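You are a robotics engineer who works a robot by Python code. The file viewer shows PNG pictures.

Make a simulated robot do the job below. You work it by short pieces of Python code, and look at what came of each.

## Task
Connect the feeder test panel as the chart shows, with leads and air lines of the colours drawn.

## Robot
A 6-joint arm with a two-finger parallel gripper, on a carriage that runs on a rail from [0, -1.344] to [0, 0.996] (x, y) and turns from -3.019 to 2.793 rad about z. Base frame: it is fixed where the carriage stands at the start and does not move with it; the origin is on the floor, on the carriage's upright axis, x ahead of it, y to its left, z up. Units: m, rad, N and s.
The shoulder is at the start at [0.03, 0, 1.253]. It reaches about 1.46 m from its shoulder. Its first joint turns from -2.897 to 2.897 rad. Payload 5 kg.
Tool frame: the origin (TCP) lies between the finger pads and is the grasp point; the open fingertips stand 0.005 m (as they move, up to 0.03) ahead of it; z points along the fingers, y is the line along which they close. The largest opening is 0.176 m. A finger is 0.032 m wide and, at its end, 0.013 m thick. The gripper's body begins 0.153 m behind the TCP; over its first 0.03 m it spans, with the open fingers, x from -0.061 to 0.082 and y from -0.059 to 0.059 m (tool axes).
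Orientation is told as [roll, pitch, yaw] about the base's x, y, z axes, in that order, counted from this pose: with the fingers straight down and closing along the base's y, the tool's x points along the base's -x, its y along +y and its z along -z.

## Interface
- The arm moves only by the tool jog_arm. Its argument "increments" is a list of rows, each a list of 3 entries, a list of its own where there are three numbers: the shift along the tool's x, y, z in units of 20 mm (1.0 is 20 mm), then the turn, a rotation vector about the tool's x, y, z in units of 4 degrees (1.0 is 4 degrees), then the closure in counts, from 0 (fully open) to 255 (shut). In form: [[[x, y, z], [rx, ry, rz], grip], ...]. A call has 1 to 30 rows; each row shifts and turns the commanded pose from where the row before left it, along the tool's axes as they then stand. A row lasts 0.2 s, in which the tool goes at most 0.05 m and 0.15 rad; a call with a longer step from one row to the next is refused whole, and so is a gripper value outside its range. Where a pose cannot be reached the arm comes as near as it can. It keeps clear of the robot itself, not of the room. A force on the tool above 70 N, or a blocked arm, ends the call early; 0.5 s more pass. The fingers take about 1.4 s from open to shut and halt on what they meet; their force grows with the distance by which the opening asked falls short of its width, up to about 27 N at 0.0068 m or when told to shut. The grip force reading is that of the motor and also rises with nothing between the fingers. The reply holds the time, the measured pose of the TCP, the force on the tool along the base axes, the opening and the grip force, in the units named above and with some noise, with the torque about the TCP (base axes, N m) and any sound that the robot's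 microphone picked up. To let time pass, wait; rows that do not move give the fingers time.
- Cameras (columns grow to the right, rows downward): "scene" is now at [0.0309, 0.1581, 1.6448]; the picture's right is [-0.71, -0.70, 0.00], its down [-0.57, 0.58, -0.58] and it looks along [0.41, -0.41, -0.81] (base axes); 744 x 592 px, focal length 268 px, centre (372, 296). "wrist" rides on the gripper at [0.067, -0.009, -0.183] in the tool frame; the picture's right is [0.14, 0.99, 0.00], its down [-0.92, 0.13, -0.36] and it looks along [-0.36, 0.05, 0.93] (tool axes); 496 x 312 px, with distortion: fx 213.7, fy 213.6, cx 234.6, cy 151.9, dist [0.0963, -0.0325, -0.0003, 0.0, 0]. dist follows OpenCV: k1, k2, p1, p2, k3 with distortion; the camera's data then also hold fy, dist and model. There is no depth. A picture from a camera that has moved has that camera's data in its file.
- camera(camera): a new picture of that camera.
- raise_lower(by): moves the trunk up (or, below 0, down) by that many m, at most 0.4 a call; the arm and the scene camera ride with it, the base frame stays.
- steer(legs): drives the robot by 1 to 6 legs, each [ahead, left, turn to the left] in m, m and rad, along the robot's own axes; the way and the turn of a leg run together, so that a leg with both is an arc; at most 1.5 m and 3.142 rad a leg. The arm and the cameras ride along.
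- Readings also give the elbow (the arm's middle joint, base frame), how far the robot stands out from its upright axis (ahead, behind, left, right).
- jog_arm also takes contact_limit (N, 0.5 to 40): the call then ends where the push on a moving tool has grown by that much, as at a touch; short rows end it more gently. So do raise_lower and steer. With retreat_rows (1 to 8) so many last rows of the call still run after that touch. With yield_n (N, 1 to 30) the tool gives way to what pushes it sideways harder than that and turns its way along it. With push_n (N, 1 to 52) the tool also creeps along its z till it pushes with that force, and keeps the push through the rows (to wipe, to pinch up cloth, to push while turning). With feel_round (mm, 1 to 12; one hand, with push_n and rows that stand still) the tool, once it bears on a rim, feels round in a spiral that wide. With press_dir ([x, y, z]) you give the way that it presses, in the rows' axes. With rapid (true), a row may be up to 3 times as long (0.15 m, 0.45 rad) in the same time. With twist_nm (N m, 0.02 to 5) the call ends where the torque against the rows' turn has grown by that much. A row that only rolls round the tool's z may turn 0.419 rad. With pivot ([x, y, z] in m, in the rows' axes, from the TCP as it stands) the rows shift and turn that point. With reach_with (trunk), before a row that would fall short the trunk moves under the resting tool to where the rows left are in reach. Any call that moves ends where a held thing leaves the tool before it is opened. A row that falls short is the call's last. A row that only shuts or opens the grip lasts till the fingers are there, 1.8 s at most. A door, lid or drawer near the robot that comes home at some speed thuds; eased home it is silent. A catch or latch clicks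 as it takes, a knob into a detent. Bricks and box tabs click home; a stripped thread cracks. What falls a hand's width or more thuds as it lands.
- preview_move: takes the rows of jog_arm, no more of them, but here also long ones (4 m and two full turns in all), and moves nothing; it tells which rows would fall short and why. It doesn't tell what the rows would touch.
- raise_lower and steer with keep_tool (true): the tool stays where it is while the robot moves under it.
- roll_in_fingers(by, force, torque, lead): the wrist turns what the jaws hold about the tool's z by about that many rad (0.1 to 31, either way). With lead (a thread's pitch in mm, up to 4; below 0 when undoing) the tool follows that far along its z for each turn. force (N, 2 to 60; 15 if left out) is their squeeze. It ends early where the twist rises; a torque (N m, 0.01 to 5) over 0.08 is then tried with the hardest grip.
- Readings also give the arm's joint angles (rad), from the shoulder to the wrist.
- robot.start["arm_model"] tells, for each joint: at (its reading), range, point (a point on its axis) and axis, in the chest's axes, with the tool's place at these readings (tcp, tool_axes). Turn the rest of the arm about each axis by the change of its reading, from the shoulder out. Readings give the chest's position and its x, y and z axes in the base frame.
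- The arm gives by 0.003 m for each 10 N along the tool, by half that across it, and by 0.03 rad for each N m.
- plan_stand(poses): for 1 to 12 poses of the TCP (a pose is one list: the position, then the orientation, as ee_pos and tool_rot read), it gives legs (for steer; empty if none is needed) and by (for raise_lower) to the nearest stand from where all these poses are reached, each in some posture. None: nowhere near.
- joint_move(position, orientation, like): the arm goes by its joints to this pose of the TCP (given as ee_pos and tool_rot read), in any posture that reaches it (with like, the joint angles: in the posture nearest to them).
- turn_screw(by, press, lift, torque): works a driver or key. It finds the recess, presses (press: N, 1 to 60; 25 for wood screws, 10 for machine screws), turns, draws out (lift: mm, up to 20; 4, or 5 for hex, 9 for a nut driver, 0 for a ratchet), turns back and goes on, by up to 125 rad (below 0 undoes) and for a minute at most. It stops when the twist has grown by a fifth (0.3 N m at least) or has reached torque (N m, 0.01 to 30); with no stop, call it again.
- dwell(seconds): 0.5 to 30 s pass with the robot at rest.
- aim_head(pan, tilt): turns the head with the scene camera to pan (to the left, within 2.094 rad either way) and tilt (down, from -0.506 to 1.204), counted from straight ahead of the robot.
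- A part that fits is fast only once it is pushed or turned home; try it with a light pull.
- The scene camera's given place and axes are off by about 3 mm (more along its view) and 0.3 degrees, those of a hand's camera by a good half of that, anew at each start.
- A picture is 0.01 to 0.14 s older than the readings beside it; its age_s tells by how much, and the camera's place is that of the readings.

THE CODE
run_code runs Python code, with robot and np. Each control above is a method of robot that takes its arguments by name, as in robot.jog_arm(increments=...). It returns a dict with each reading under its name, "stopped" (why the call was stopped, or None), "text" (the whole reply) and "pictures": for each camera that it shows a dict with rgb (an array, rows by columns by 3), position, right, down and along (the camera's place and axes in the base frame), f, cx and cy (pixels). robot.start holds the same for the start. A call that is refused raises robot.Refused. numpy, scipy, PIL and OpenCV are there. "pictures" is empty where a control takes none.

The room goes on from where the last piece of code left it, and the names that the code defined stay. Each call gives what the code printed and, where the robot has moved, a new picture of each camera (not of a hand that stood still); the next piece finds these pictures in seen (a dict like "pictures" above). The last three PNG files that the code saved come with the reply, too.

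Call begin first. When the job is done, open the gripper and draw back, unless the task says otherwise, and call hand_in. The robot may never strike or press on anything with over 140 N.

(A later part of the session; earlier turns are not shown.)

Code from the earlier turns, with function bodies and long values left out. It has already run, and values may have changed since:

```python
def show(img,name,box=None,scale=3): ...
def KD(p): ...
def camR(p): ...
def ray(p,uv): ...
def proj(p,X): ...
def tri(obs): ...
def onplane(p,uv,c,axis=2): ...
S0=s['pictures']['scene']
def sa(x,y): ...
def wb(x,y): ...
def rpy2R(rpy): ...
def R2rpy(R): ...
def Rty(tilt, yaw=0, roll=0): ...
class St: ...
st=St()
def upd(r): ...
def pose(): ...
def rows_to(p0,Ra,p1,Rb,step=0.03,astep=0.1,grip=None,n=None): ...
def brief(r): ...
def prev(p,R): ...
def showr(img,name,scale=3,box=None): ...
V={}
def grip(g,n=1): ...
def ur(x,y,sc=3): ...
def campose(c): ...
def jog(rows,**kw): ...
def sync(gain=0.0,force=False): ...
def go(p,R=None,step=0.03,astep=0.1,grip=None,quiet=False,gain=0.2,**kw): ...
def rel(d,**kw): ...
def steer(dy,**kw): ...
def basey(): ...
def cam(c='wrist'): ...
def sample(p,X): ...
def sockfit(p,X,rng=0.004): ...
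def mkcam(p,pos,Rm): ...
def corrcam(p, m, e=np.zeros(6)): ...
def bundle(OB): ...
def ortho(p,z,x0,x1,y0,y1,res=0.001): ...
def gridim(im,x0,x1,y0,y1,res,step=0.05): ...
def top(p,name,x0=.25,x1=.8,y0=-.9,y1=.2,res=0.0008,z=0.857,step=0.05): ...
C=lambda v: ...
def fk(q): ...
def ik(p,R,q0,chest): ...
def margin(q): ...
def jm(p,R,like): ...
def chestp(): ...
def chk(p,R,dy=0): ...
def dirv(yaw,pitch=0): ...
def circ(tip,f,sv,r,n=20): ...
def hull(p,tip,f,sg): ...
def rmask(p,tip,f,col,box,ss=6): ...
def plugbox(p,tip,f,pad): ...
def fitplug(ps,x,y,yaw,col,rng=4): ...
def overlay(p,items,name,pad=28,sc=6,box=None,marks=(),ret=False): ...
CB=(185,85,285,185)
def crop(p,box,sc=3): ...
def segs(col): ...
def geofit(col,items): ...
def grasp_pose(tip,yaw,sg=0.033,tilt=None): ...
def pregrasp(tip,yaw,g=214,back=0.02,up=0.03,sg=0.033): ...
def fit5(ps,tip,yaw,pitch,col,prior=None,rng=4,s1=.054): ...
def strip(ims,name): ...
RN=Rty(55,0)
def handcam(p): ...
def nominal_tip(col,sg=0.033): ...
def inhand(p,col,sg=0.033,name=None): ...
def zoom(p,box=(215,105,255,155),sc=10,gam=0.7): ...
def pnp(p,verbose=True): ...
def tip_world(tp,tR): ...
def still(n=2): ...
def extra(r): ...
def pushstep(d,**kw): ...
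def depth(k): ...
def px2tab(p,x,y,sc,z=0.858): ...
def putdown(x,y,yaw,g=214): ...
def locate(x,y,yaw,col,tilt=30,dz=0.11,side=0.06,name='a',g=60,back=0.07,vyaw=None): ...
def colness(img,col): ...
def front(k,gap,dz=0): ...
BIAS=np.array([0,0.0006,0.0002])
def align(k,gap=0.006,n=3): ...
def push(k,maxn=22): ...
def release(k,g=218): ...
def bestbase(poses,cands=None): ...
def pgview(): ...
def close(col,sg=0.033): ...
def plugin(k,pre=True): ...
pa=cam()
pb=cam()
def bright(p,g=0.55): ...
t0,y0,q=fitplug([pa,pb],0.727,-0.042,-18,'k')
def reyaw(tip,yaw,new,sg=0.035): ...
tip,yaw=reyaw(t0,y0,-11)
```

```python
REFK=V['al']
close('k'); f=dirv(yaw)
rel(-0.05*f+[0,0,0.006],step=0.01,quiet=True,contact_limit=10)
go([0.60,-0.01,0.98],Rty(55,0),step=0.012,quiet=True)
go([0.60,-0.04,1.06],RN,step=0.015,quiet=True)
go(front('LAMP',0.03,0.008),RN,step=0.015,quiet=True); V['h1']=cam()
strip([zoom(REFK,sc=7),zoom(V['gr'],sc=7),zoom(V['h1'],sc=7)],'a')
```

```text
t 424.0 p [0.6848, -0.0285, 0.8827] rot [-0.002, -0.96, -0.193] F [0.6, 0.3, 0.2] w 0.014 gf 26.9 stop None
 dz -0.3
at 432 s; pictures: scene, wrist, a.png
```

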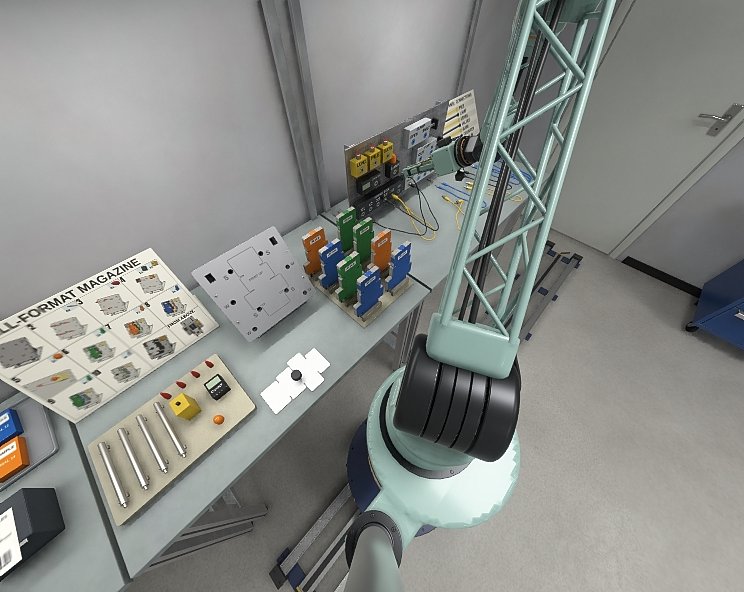

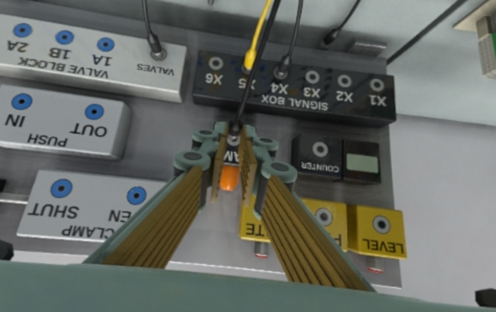

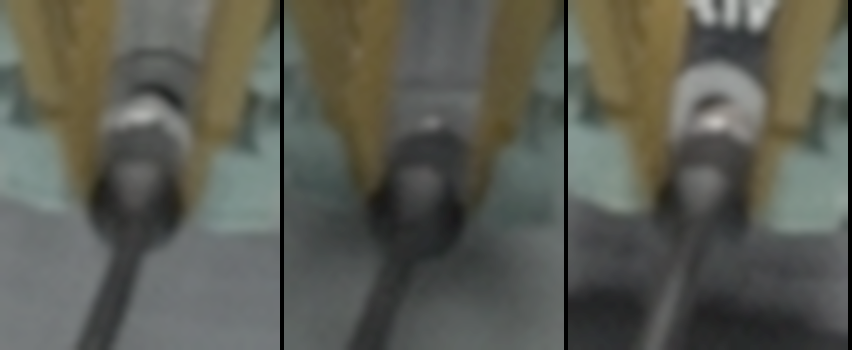

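```python
def push(k,maxn=26,dmiss=4.0,dmax=17):
    F=np.zeros(3); snap=False; log=[]; d=depth(k); ds=None
    for i in range(maxn):
        lat=np.clip(F[1:]*0.00015*(np.abs(F[1:])>0.8),-.0005,.0005)
        if d[0]<-1: lat=np.clip((BIAS[1:]-d[1:]*1e-3)*0.4,-.0006,.0006)
        r=pushstep([0.002 if F[0]>-10 else 0.0013,lat[0],lat[1]]); F=np.array(r.get('mean force',r['contact_force'])); d=depth(k)
        h=[l for l in extra(r) if not l.startswith('mean')]
        if not snap and any('snap' in l or 'click' in l for l in h): snap=True; ds=d[0]
        log.append(f"{d[0]:.1f}:{-F[0]:.0f}"+(f"({F[1]:.0f},{F[2]:.0f})" if np.abs(F[1:]).max()>2 else '')+(str(h) if h else ''))
        if r['stopped']: break
        if snap and d[0]>ds+0.01 and (F[0]<-15.5 or d[0]>ds+3): break
        if not snap and ((d[0]<dmiss and F[0]<-10) or d[0]>dmax or F[0]<-28): break
    print(' push',' '.join(log),'lat',np.round(d[1:],1)); st.F=F; return snap
if plugin('LAMP',pre=False):
    go([0.58,-0.10,1.15],Rty(45,0),quiet=True); go([0.50,-0.02,1.12],Rty(30,0),quiet=True); grip(100); V['l']=cam(); showr(V['l']['rgb'],'b',2)
strip([zoom(V[v],sc=5) for v in('gr','h1','al','in')],'a')
```

```text
align err mm [-0.1 -0.7 -0.2] rot [-0.1 -0.3 -0.1]
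 push -3.6:-0 -2.1:-0 -0.4:1 1.0:1 2.0:3 4.3:2 6.1:3 7.9:3 8.6:6 9.7:9 10.4:11 13.0:9 14.7:9['heard: snap'] 14.7:16 lat [1.2 0.5]
 pull test: F [ 5.08 -2.68  0.32] moved mm -0.1 []
RESULT LAMP True
t 456.1 p [0.498, -0.02, 1.1199] rot [0.002, -0.527, -0.001] F [0.6, 1.3, 0.7] w 0.1073 gf 0.3 stop None
at 456 s; pictures: scene, wrist, b.png, a.png
```

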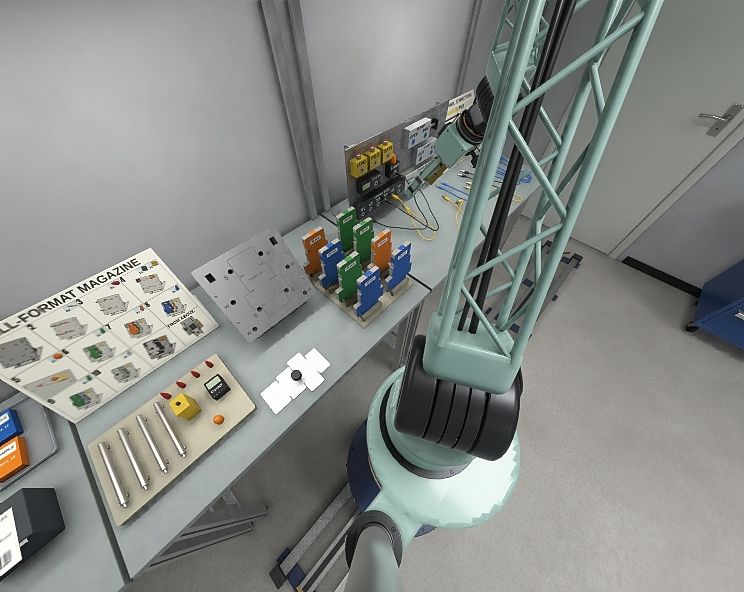

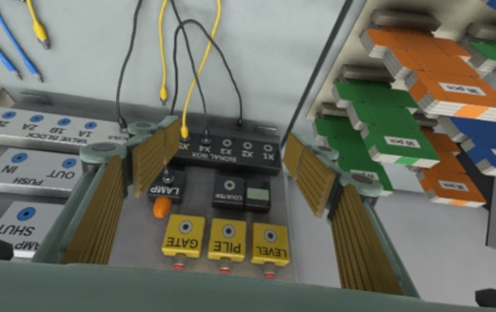

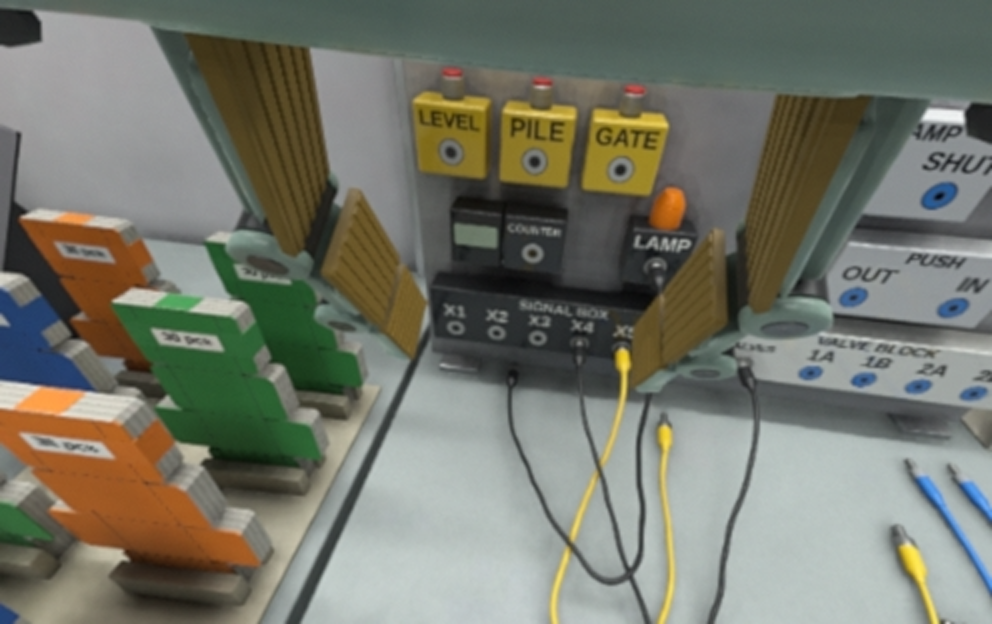

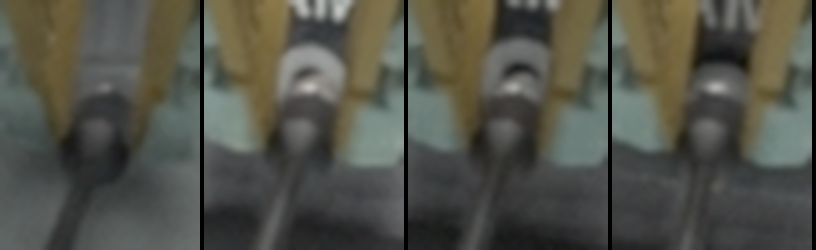

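```python
grip(170)
go([0.60,0.025,0.98],Rty(45,-5),quiet=True); still(1); pa=cam()
go([0.60,-0.01,0.97],Rty(50,5),quiet=True); still(1); pb=cam()
t0,y0,q=fitplug([pa,pb],0.744,-0.005,-15,'k'); f5=fit5([pa,pb],t0,y0,0,'k',rng=0); print(t0,y0,q,f5)
strip([overlay(bright(p),[(f5[0],dirv(f5[1],f5[2]),'k')],'',pad=22,sc=5,ret=True) for p in(pa,pb)],'a')
```

```text
t 457.3 p [0.4979, -0.02, 1.1199] rot [0.002, -0.527, -0.001] F [0.8, 0.3, -0.2] w 0.0578 gf 0.1 stop None
[0.7459 0.004  0.8578] 4.576374640274977 0.671011976002682 (array([0.7424, 0.0037, 0.8591]), np.float64(4.211006823723441), np.float64(-1.9940380642906281), array([0.691, 0.669]))
at 461 s; pictures: scene, wrist, a.png
```

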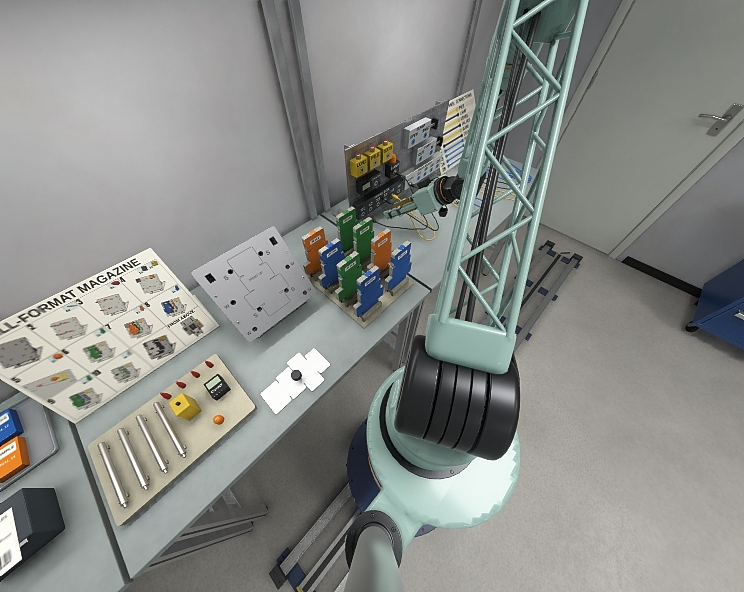

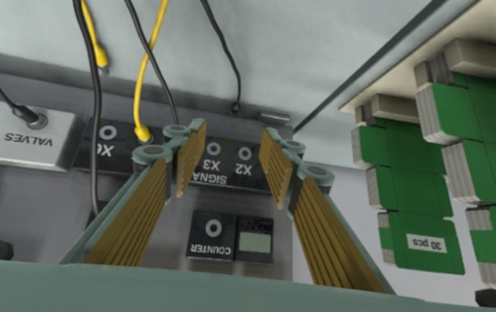

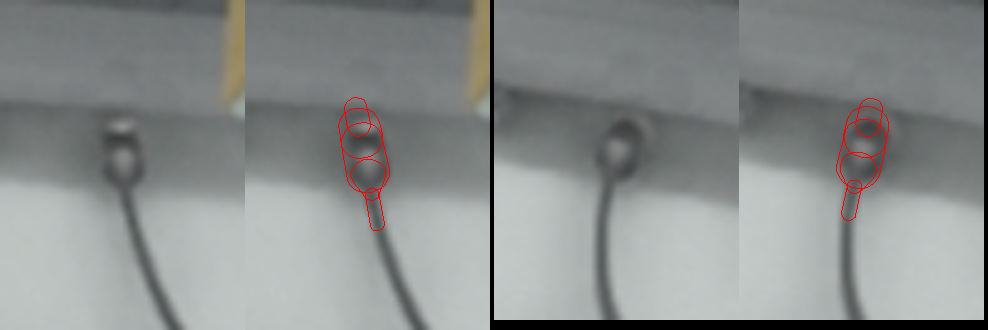

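```python
tip,yaw=np.array([0.744,0.0005,0.858]),0
grip(214); pregrasp(tip,yaw,back=0.05,up=0.025,sg=0.035); V['pg']=cam(); r=grip(255); V['gr']=cam()
if 0.011<r['gripper_width']<0.017:
    rel([-0.04,0,0.005],step=0.008,quiet=True,contact_limit=10)
    putdown(0.625,0.025,10)
    grip(170)
    go([0.60,0.04,0.96],Rty(38,0),quiet=True); still(1); V['l']=cam(); top(V['l'],'b',.55,.76,-.12,.12,0.0005,step=0.02)
strip([zoom(V[v],sc=5) for v in('pg','gr')],'a')
```

```text
t 461.5 p [0.6001, -0.01, 0.97] rot [0.006, -0.868, 0.086] F [-0.5, 0.8, 0.0] w 0.0281 gf 0.1 stop None
t 466.8 p [0.6944, 0.0009, 0.8814] rot [0.0, -0.958, -0.004] F [0.4, -0.4, -0.2] w 0.0281 gf 0.0 stop None
t 467.5 p [0.6944, 0.001, 0.8814] rot [0.0, -0.958, -0.002] F [0.6, 0.6, 0.5] w 0.0139 gf 26.0 stop None
t 473.3 p [0.625, 0.0255, 0.8849] rot [-0.002, -0.964, 0.177] F [0.6, -0.6, -0.2] w 0.0278 gf 0.1 stop None
t 475.6 p [0.6165, 0.0245, 0.9197] rot [-0.001, -0.961, 0.177] F [-0.2, -0.3, 0.2] w 0.0586 gf 0.1 stop None
at 477 s; pictures: scene, wrist, b.png, a.png
```

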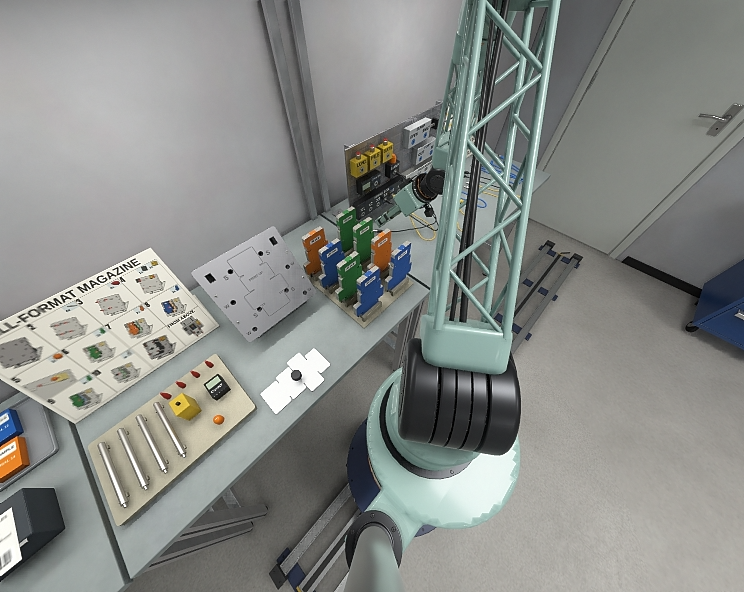

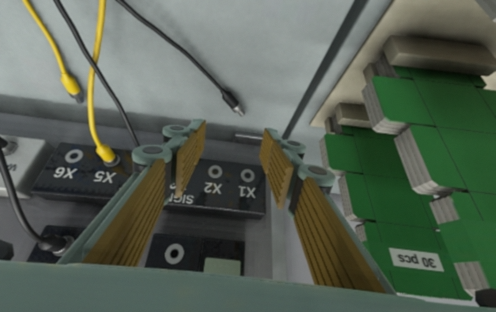

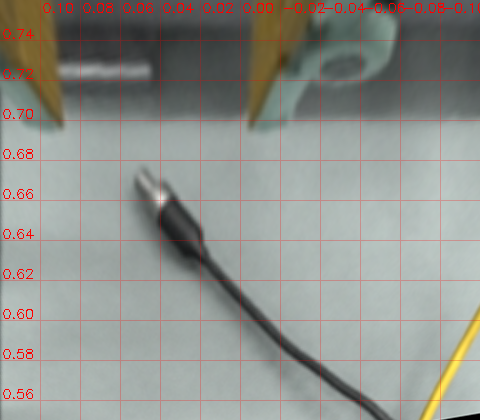

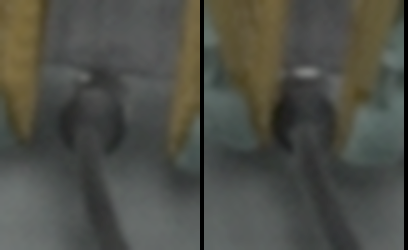

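```python
pa=V['l']; go([0.60,0.0,0.96],Rty(40,20),quiet=True); still(1); pb=cam()
t0,y0,q=fitplug([pa,pb],0.674,0.05,38,'k'); print(t0,y0,q,fit5([pa,pb],t0,y0,0,'k',rng=0))
st.ims=[overlay(p,[(t0,dirv(y0),'k')],'',pad=14,sc=4,ret=True) for p in(pa,pb)]
tip,yaw=reyaw(t0,y0,y0-6); print(chk(*grasp_pose(tip,yaw)))
grip(214); pregrasp(tip,yaw,sg=0.034); V['pg']=cam(); st.pcol='k'; pgview()
```

```text
[0.6677 0.0501 0.8578] 40.255127591405696 0.9142665452284149 (array([0.6697, 0.051 , 0.8573]), np.float64(41.05760410231705), np.float64(3.2855971577452387), array([0.908, 0.927]))
(array([ 1.07,  1.1 ,  1.73, -1.87, -1.02,  0.36]), 0.83)
t 479.8 p [0.6017, 0.0017, 0.9595] rot [-0.002, -0.697, 0.352] F [-0.4, 0.6, 0.5] w 0.0279 gf 0.1 stop None
t 483.9 p [0.6293, 0.018, 0.8834] rot [-0.004, -0.964, 0.605] F [0.7, -0.3, -0.1] w 0.0279 gf 0.0 stop None
at 484 s; pictures: scene, wrist, a.png
```

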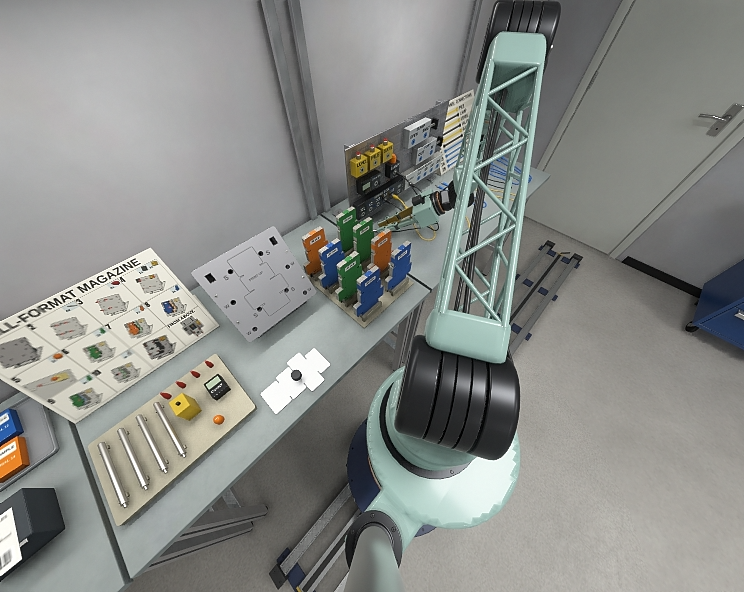

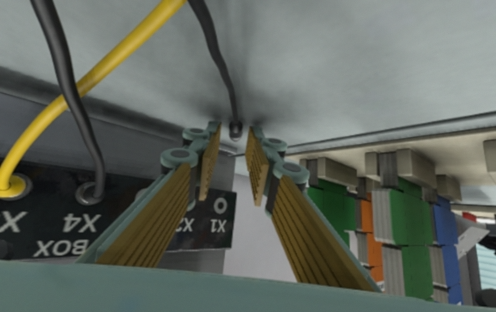

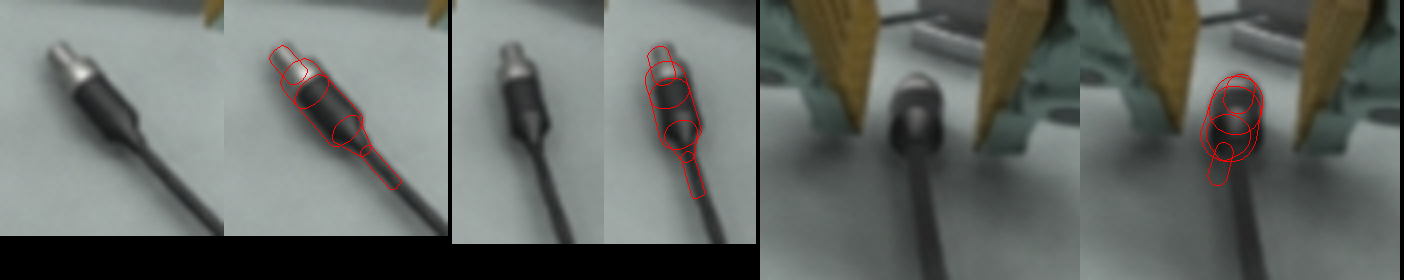

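```python
close('k',0.034)
rel([-0.01,0,0.04],step=0.012,quiet=True)
go([0.61,0.02,0.97],RN,step=0.012,astep=0.06,quiet=True)
if plugin('X2'):
    go([0.58,0.01,1.08],Rty(50,0),quiet=True); go([0.52,-0.16,1.14],Rty(30,0),quiet=True); grip(60); V['l']=cam(); showr(V['l']['rgb'],'b',2)
strip([zoom(V[v],sc=5) for v in('gr','h1','al','in')],'a')
```

```text
t 484.7 p [0.6292, 0.0178, 0.8835] rot [0.003, -0.964, 0.592] F [0.5, 0.7, 0.1] w 0.014 gf 26.8 stop None
 dz -0.5
 align err mm [ 1.  -0.9  0.2] rot [-0.  -0.1 -0.1]
 push -4.1:1 -2.2:0 -2.4:4 -1.8:9 -2.0:15 lat [0.9 0. ]
RESULT X2 False
at 497 s; pictures: scene, wrist, a.png
```

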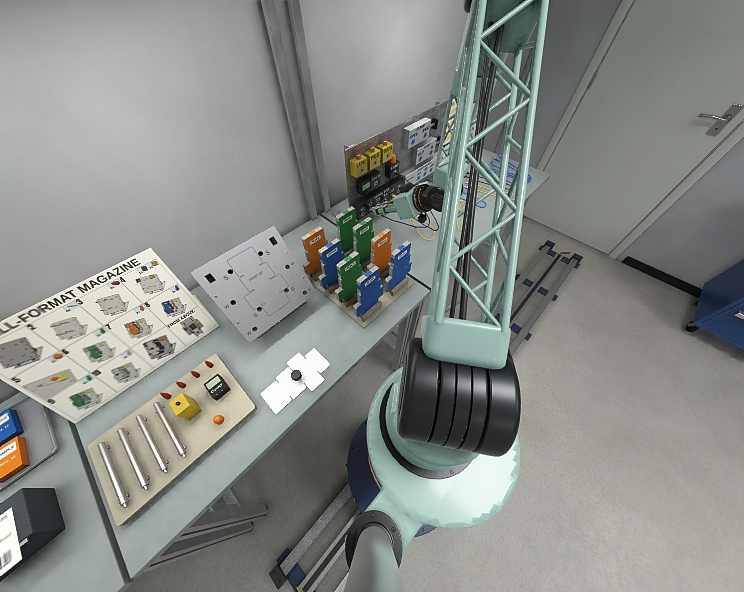

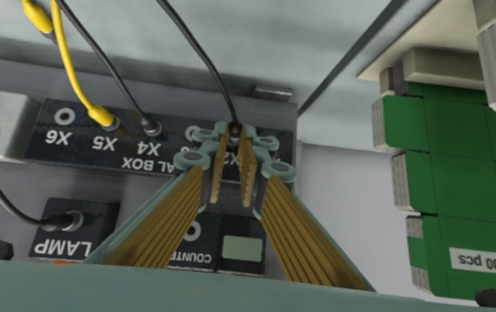

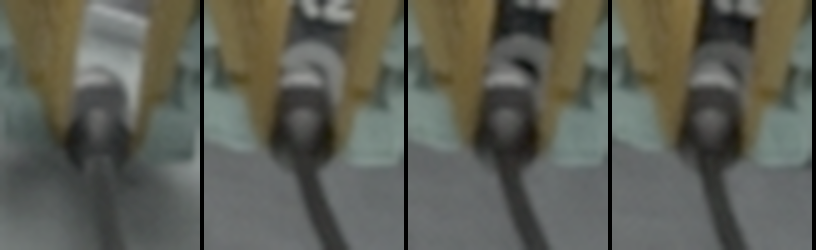

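```python
r=pushstep([-0.012,0,0]); V['h2']=cam()
h=handcam(V['gr']); t0=nominal_tip('k',0.034)
for yw in (0,3,6):
    f=dirv(yw); t=t0-np.array([.035,0,0])+.035*f
    print(yw,[(nm,np.round((np.array([254,154])-proj(h,X)[0]+.5)*10).astype(int).tolist()) for nm,X in [('collar top',t-.012*f+[0,0,.007]),('body top',t-.021*f+[0,0,.0069]),('taper end',t-.051*f),('body rear',t-.0405*f)]])
o=inhand(V['gr'],'k',0.034)
strip([zoom(REFK),zoom(V['gr']),zoom(V['h2'])],'a')
```

```text
0 [('collar top', [212, 136]), ('body top', [205, 161]), ('taper end', [173, 326]), ('body rear', [183, 286])]
3 [('collar top', [201, 135]), ('body top', [199, 160]), ('taper end', [182, 327]), ('body rear', [185, 287])]
6 [('collar top', [190, 134]), ('body top', [192, 160]), ('taper end', [191, 328]), ('body rear', [188, 287])]
inhand tip-nominal mm [-1.2  3.  -1.1] yaw 7.3 pitch 3.1 [0.623]
at 498 s; pictures: scene, wrist, a.png
```

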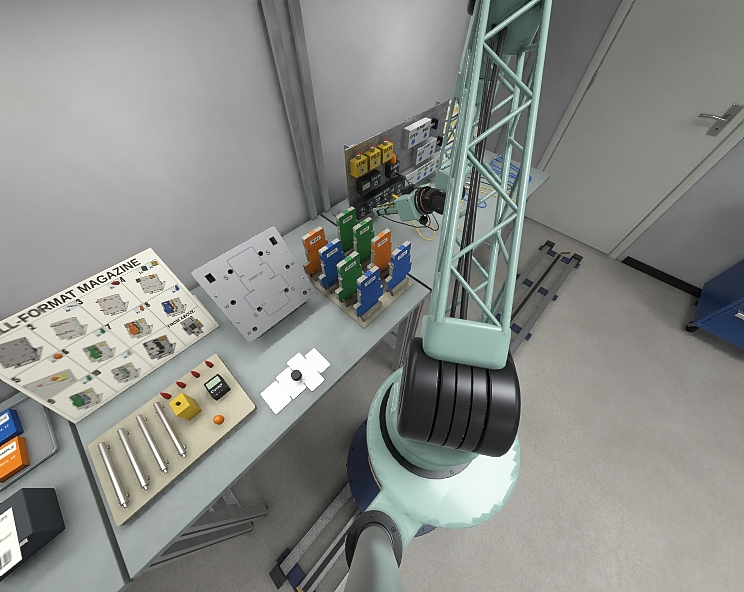

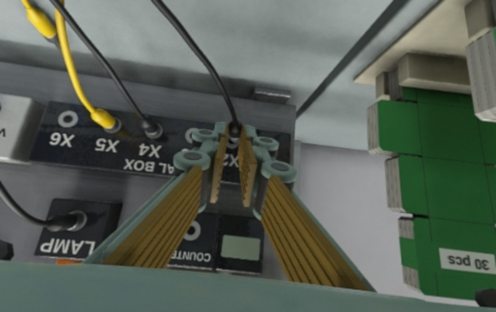

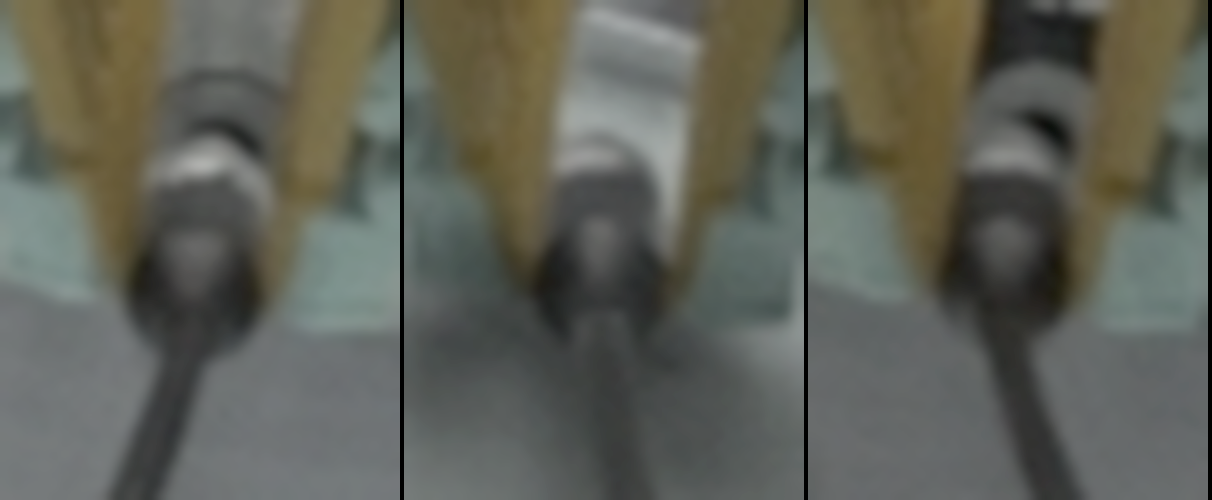

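```python
def push(k,maxn=26,dmiss=2.5,dmax=17):
    F=np.zeros(3); snap=False; log=[]; d=depth(k); ds=None
    for i in range(maxn):
        lat=np.clip(F[1:]*0.00015*(np.abs(F[1:])>0.8),-.0005,.0005)
        if d[0]<-2.5: lat=np.clip((BIAS[1:]-d[1:]*1e-3)*0.4,-.0006,.0006)
        r=pushstep([0.002 if F[0]>-10 else 0.0013,lat[0],lat[1]]); F=np.array(r.get('mean force',r['contact_force'])); d=depth(k)
        h=[l for l in extra(r) if not l.startswith('mean')]
        if not snap and any('snap' in l or 'click' in l for l in h): snap=True; ds=d[0]
        log.append(f"{d[0]:.1f}:{-F[0]:.0f}"+(f"({F[1]:.0f},{F[2]:.0f})" if np.abs(F[1:]).max()>2 else '')+(str(h) if h else ''))
        if r['stopped']: break
        if snap and d[0]>ds-0.5 and d[0]!=ds and (F[0]<-15.5 or d[0]>ds+3): break
        if not snap and ((d[0]<dmiss and F[0]<-7.5) or d[0]>dmax or F[0]<-28): break
    print(' push',' '.join(log),'lat',np.round(d[1:],1)); st.F=F; return snap
st.tipT=RN.T@(nominal_tip('k',0.034)+[0.001,0.0022,-0.0005]); st.Rins=Rty(55,-4)
if plugin('X2',pre=False):
    go([0.58,0.01,1.08],Rty(50,0),quiet=True); go([0.52,-0.16,1.14],Rty(30,0),quiet=True); grip(60); V['l']=cam(); showr(V['l']['rgb'],'b',2)
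strip([zoom(V[v],sc=5) for v in('al','in')],'a')
```

```text
align err mm [-0.6  0.5 -0.3] rot [ 0.1 -0.2 -0.1]
 push -3.6:-0 -1.8:-0 -0.2:2 1.5:1 2.2:4 4.9:3 5.6:5 6.6:7 8.1:10 9.4:12 11.0:11['heard: snap'] 12.4:11 12.5:14 11.9:18 lat [ 1.9 -0. ]
 pull test: F [ 4.55 -1.76 -0.55] moved mm 0.1 []
RESULT X2 True
t 522.7 p [0.5205, -0.1586, 1.1406] rot [0.001, -0.524, -0.004] F [-0.3, -1.3, -0.1] w 0.1353 gf 0.1 stop None
at 523 s; pictures: scene, wrist, b.png, a.png
```

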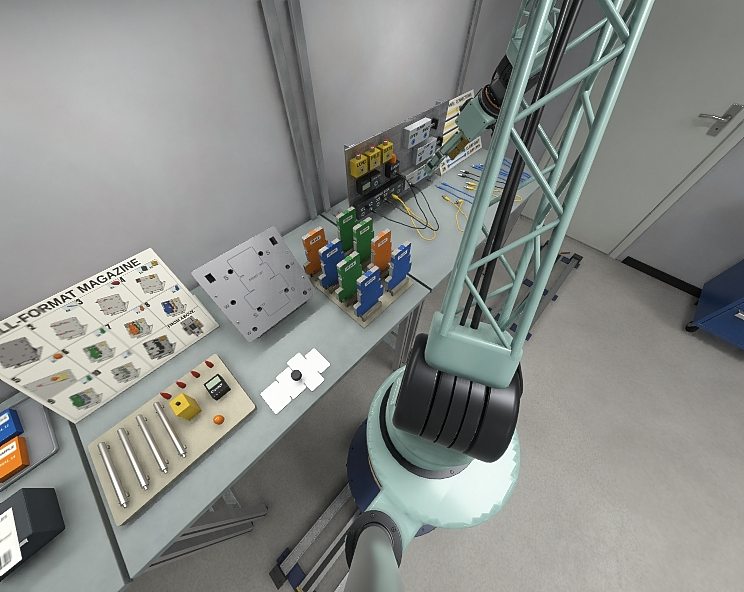

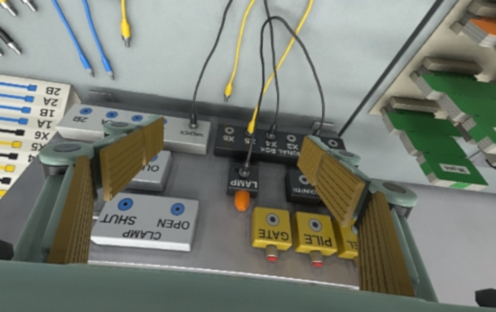

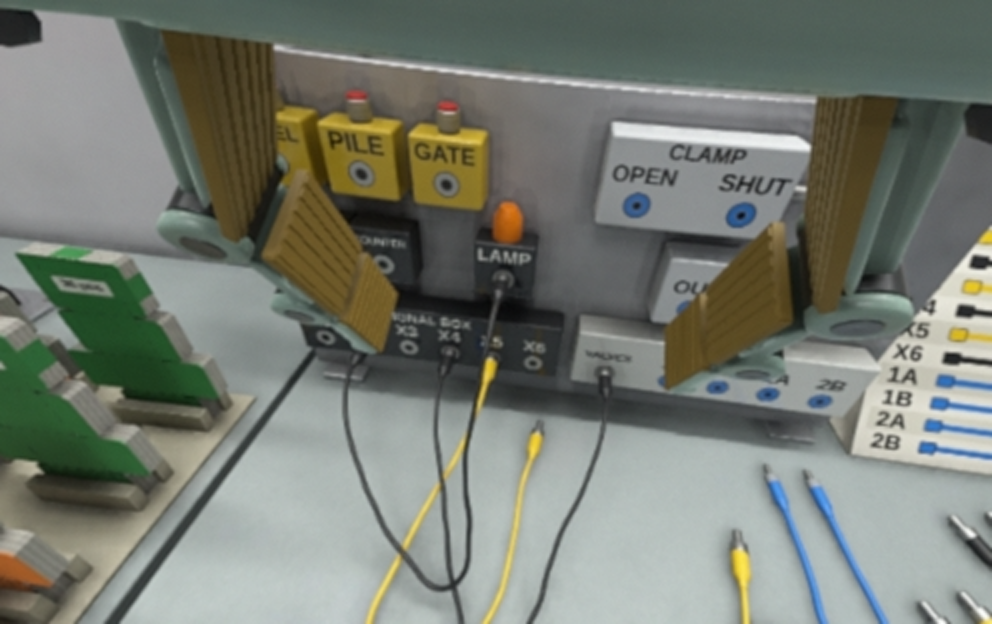

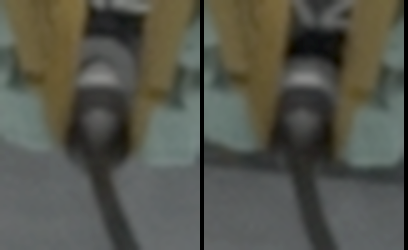

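```python
grip(150); steer(0.45-basey(),keep_tool=True)
go([0.55,-0.21,1.02],Rty(35,5),quiet=True); still(1); pa=cam()
go([0.58,-0.185,0.99],Rty(40,-8),grip=170,quiet=True); still(1); pb=cam()
t0,y0,q=fitplug([pa,pb],0.693,-0.182,-8,'y'); print(t0,y0,q,fit5([pa,pb],t0,y0,0,'y',rng=0))
st.ims=[overlay(p,[(t0,dirv(y0),'y')],'',pad=14,sc=4,ret=True) for p in(pa,pb)]
tip,yaw=t0,y0; print(chk(*grasp_pose(tip,yaw)))
grip(216); pregrasp(tip,yaw,g=216,sg=0.033); V['pg']=cam(); st.pcol='y'; pgview()
```

```text
t 523.7 p [0.5205, -0.1587, 1.1406] rot [0.001, -0.524, -0.004] F [-0.1, -0.1, -0.4] w 0.073 gf 0.1 stop None
t 526.6 p [0.5196, -0.1579, 1.14] rot [-0.001, -0.524, -0.004] F [-0.5, 0.5, 0.0] w 0.073 gf 0.1 stop None
 base [0.001, 0.4503, 1.2529]
[ 0.6896 -0.1814  0.8578] -8.812704280514197 0.9792041891575887 (array([ 0.6905, -0.1815,  0.8582]), np.float64(-9.18078586013405), np.float64(2.4835209299231584), array([0.978, 0.979]))
(array([ 1.04,  1.05,  2.  , -0.94, -0.9 ,  0.09]), 0.57)
t 530.7 p [0.581, -0.1834, 0.9912] rot [-0.004, -0.694, -0.134] F [-0.2, -0.7, -0.2] w 0.0269 gf 0.0 stop None
t 535.3 p [0.6422, -0.1746, 0.8829] rot [0.003, -0.955, -0.154] F [0.4, -0.5, 0.8] w 0.0269 gf 0.0 stop None
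at 535 s; pictures: scene, wrist, a.png
```

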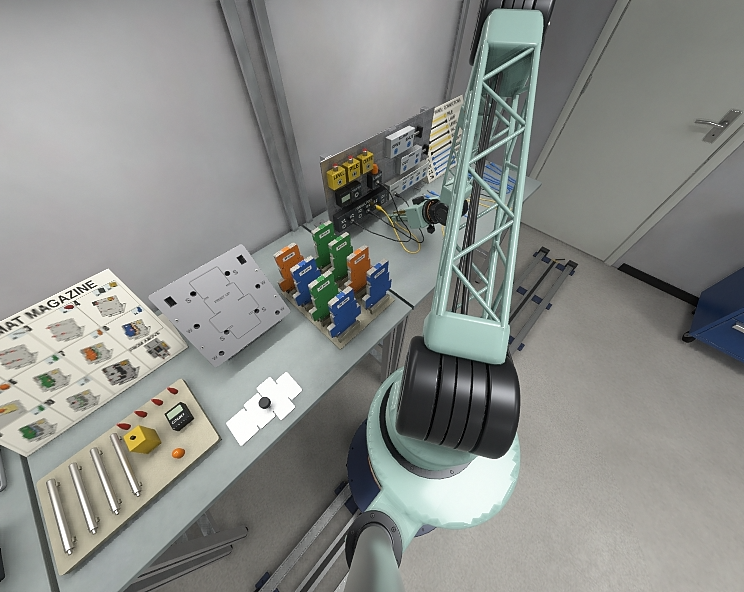

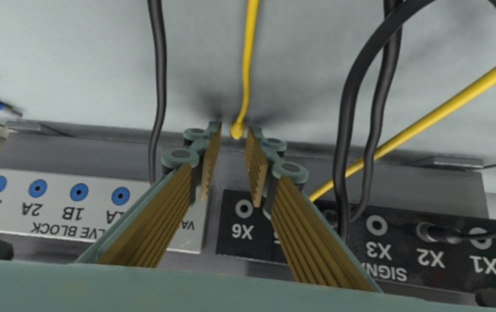

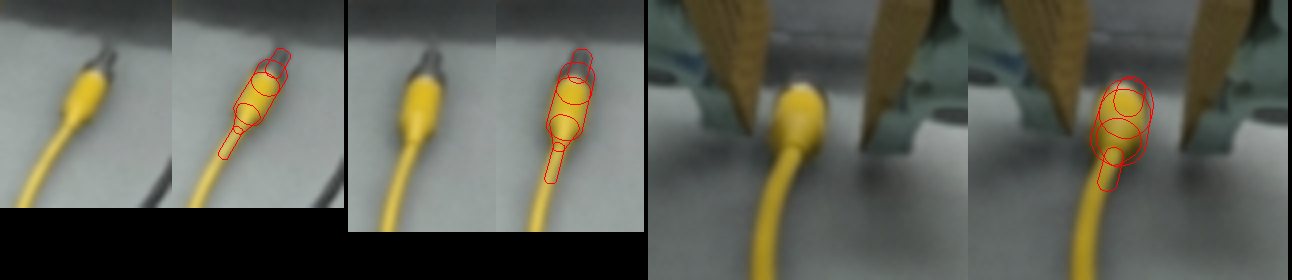

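```python
close('y')
rel([-0.01,0,0.04],step=0.012,quiet=True)
go([0.58,-0.18,1.03],RN,step=0.012,quiet=True)
go([0.59,-0.16,1.16],RN,step=0.012,quiet=True)
r=go(front('GATE',0.03,0.008),RN,step=0.012); V['h1']=cam()
def hz(*vs,sc=7): strip([zoom(V[v] if isinstance(v,str) else v,sc=sc) for v in vs],'a')
hz('gr','h1')
```

```text
t 536.1 p [0.6431, -0.1752, 0.882] rot [0.003, -0.959, -0.154] F [0.1, 0.2, -0.1] w 0.0139 gf 26.6 stop None
 dz 0.3
t 544.6 p [0.6281, -0.0766, 1.1588] rot [0.002, -0.955, 0.0] F [-0.7, 0.0, -0.5] w 0.0139 gf 26.5 stop None
at 545 s; pictures: scene, wrist, a.png
```

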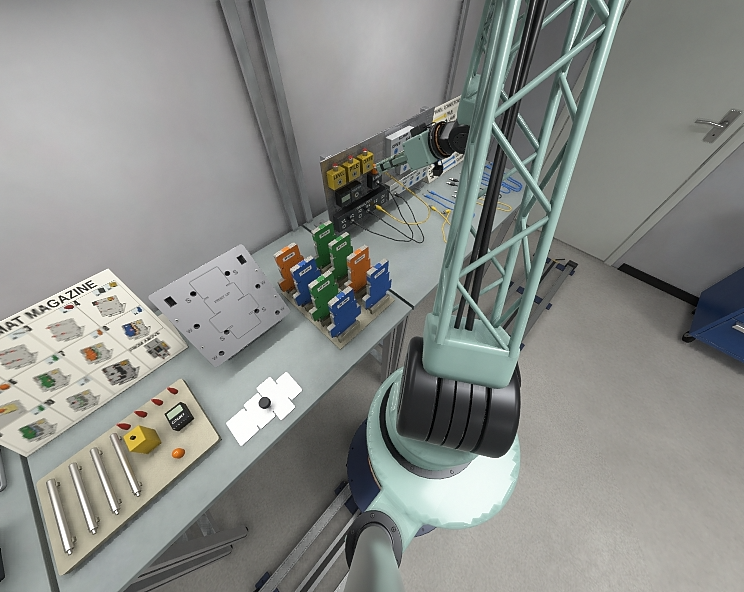

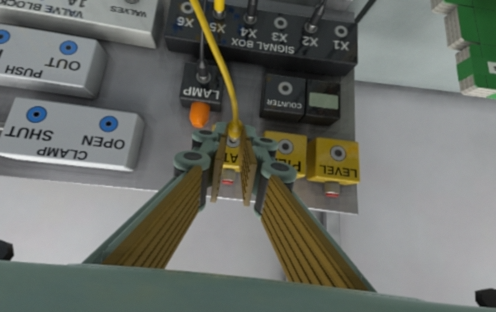

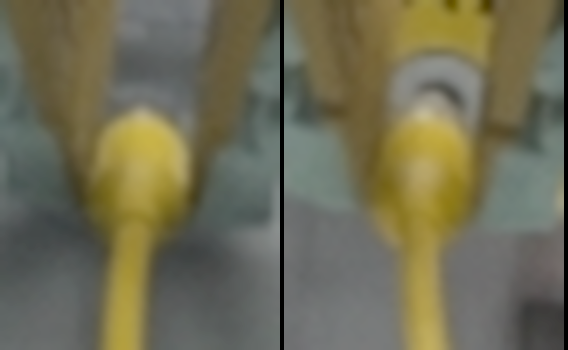

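```python
if plugin('GATE',pre=False):
    go([0.56,-0.08,1.22],Rty(50,0),quiet=True); go([0.45,-0.2,1.2],Rty(30,0),quiet=True); grip(60); V['l']=cam(); showr(V['l']['rgb'],'b',2)
hz('al','in',sc=5)
```

```text
align err mm [ 0.6  0.2 -0.2] rot [-0.2 -0.3 -0.3]
 push -4.4:0 -2.3:0 -0.8:-0 0.9:1 2.9:2 4.8:4 6.4:4 7.1:6 7.9:9 8.8:11 10.8:11 12.0:10['heard: snap'] 13.4:11 13.5:14(2,2) 13.7:17(2,-1) lat [ 0.9 -0.3]
 pull test: F [ 3.48 -0.01  0.05] moved mm -0.2 []
RESULT GATE True
t 570.0 p [0.4511, -0.2007, 1.1999] rot [-0.001, -0.52, 0.007] F [0.2, -0.5, -0.6] w 0.1352 gf 0.1 stop None
at 570 s; pictures: scene, wrist, b.png, a.png
```

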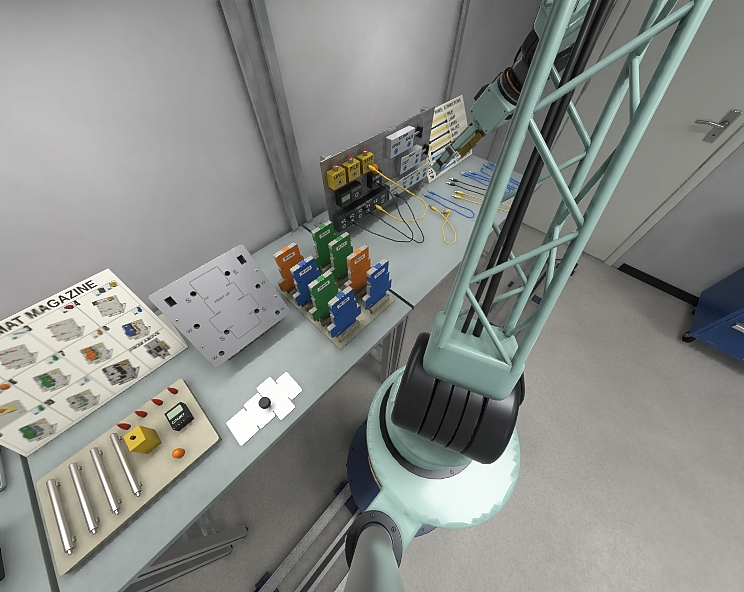

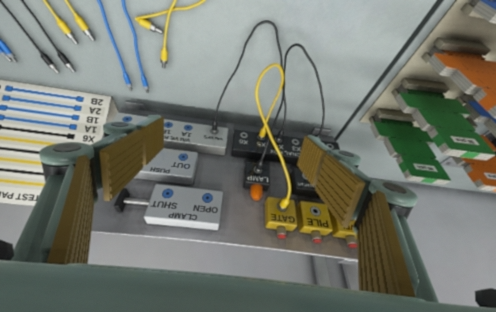

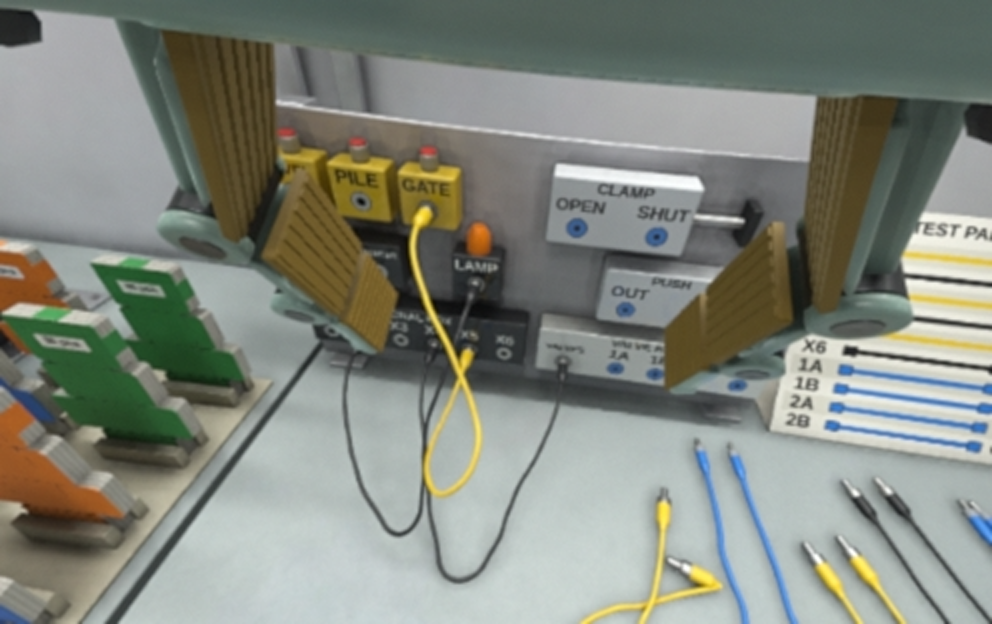

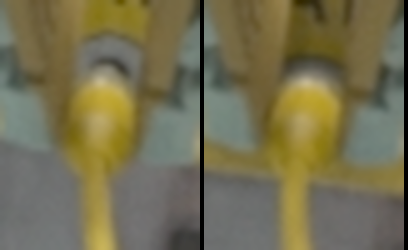

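```python
grip(120); go([0.48,-0.22,1.12],Rty(35,0),quiet=True); steer(0.27-basey())
Sx=cam('scene'); print('earlier touchdown',onplane(Sx,(420.5,229),0.855))
tip,yaw,f5=locate(0.60,-0.377,-7,'y',name=None,tilt=35)
grip(214); pregrasp(tip,yaw); V['pg']=cam(); st.pcol='y'; pgview()
```

```text
t 570.8 p [0.4506, -0.2006, 1.1998] rot [-0.001, -0.52, 0.007] F [0.5, -0.1, -0.2] w 0.093 gf 0.1 stop None
t 573.8 p [0.4823, -0.4017, 1.1212] rot [0.0, -0.611, 0.001] F [-0.6, -0.4, 0.6] w 0.093 gf 0.0 stop None
 base [0.001, 0.2703, 1.2532]
earlier touchdown [ 0.5272 -0.388   0.855 ]
flat [ 0.5979 -0.3753  0.8578] -11.4 0.985 | 5dof [ 0.5984 -0.3752  0.8566] -11.2 -1.0 [0.987 0.983]
t 579.9 p [0.5412, -0.4303, 0.968] rot [-0.001, -0.612, 0.053] F [0.6, 0.2, 0.1] w 0.029 gf 0.0 stop None
t 584.2 p [0.5507, -0.3649, 0.882] rot [0.002, -0.96, -0.195] F [0.3, -0.1, 0.6] w 0.029 gf 0.0 stop None
at 584 s; pictures: scene, wrist, a.png
```

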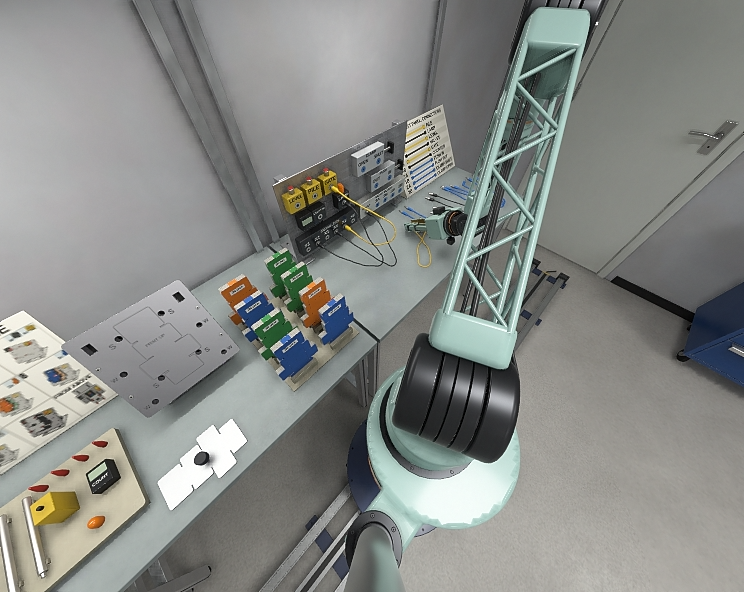

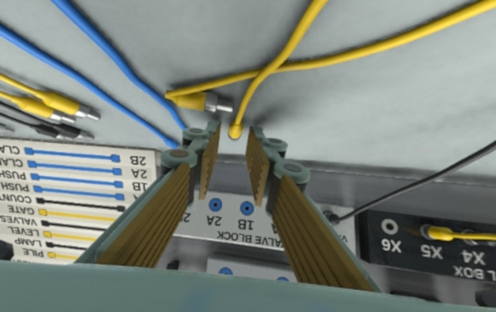

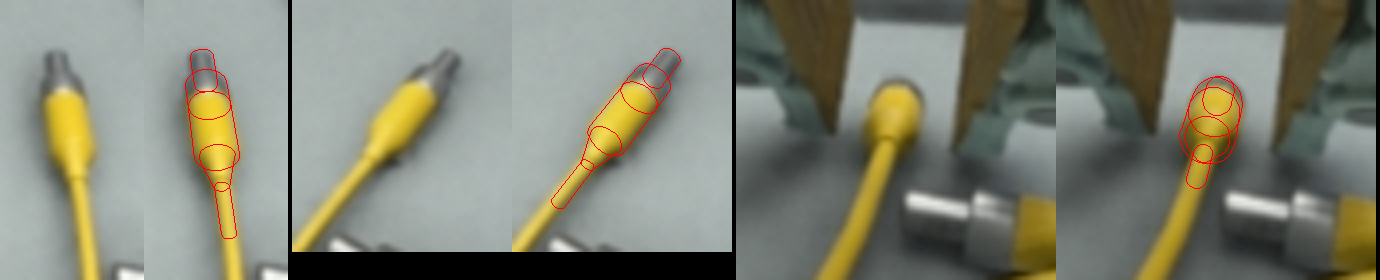

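```python
print('wall foot',onplane(S0,(215,283),0.851),onplane(S0,(130,325),0.851))
close('y')
rel([0,0,0.05],step=0.012,quiet=True)
go([0.47,-0.37,1.20],RN,step=0.015,quiet=True)
go([0.44,-0.37,1.48],RN,step=0.015,quiet=True)
steer(0.36); upd(robot.dwell(seconds=1.0))
go([0.46,0.06,1.48],RN,step=0.008,quiet=True)
go([0.69,0.075,1.45],RN,step=0.008); upd(robot.dwell(seconds=1.5))
Sx=cam('scene'); strip([crop(Sx,(320,20,480,260),3)],'a')
```

```text
wall foot [0.8946 0.1262 0.851 ] [0.9287 0.4137 0.851 ]
t 584.9 p [0.5507, -0.365, 0.8818] rot [0.002, -0.96, -0.195] F [0.7, 0.9, 0.4] w 0.0139 gf 26.1 stop None
 dz -0.3
t 597.8 p [0.4413, -0.0132, 1.4798] rot [0.005, -0.961, 0.005] F [-0.8, 0.5, -0.9] w 0.0139 gf 26.5 stop None
 base [-0.0006, 0.6268, 1.2539]
t 609.1 p [0.6916, 0.0762, 1.4518] rot [-0.002, -0.963, 0.005] F [0.6, -0.1, -0.3] w 0.0139 gf 26.8 stop None
at 611 s; pictures: scene, wrist, a.png
```

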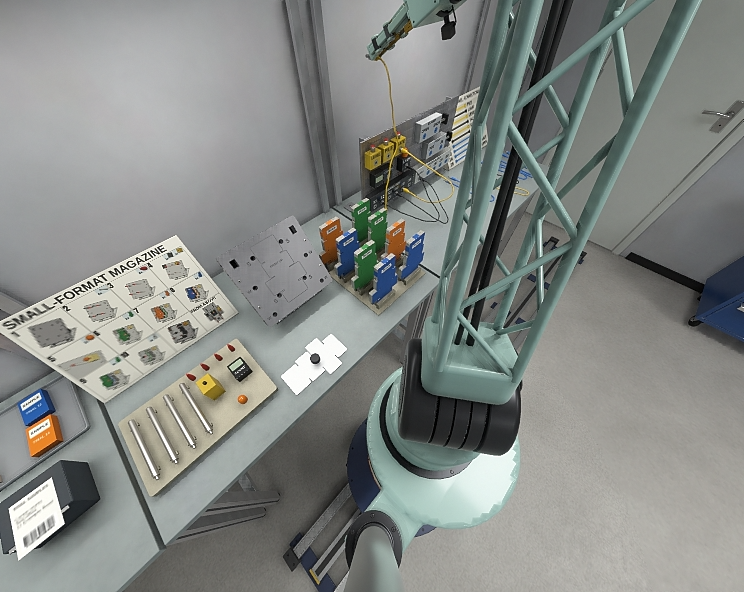

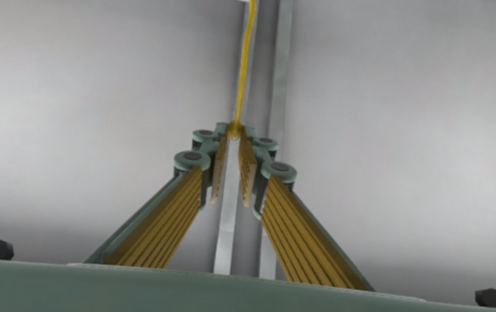

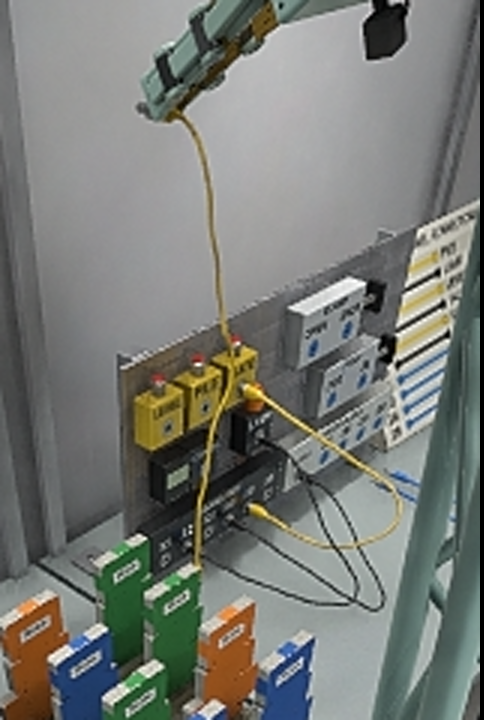

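```python
for P in ([0.70,0.075,1.385],[0.655,0.065,1.35],[0.58,0.045,1.30],[0.49,0.025,1.22],[0.42,0.005,1.12]):
    go(P,RN,step=0.01,quiet=True)
Sx=cam('scene'); a=crop(Sx,(340,130,480,290),3)
go([0.47,-0.005,1.06],RN,step=0.01,quiet=True)
go([0.54,-0.015,1.01],RN,step=0.01,quiet=True); V['h1']=cam()
strip([a,crop(cam('scene'),(340,130,480,290),3)],'b'); showr(V['h1']['rgb'],'a',2)
```

```text
at 628 s; pictures: scene, wrist, b.png, a.png
```

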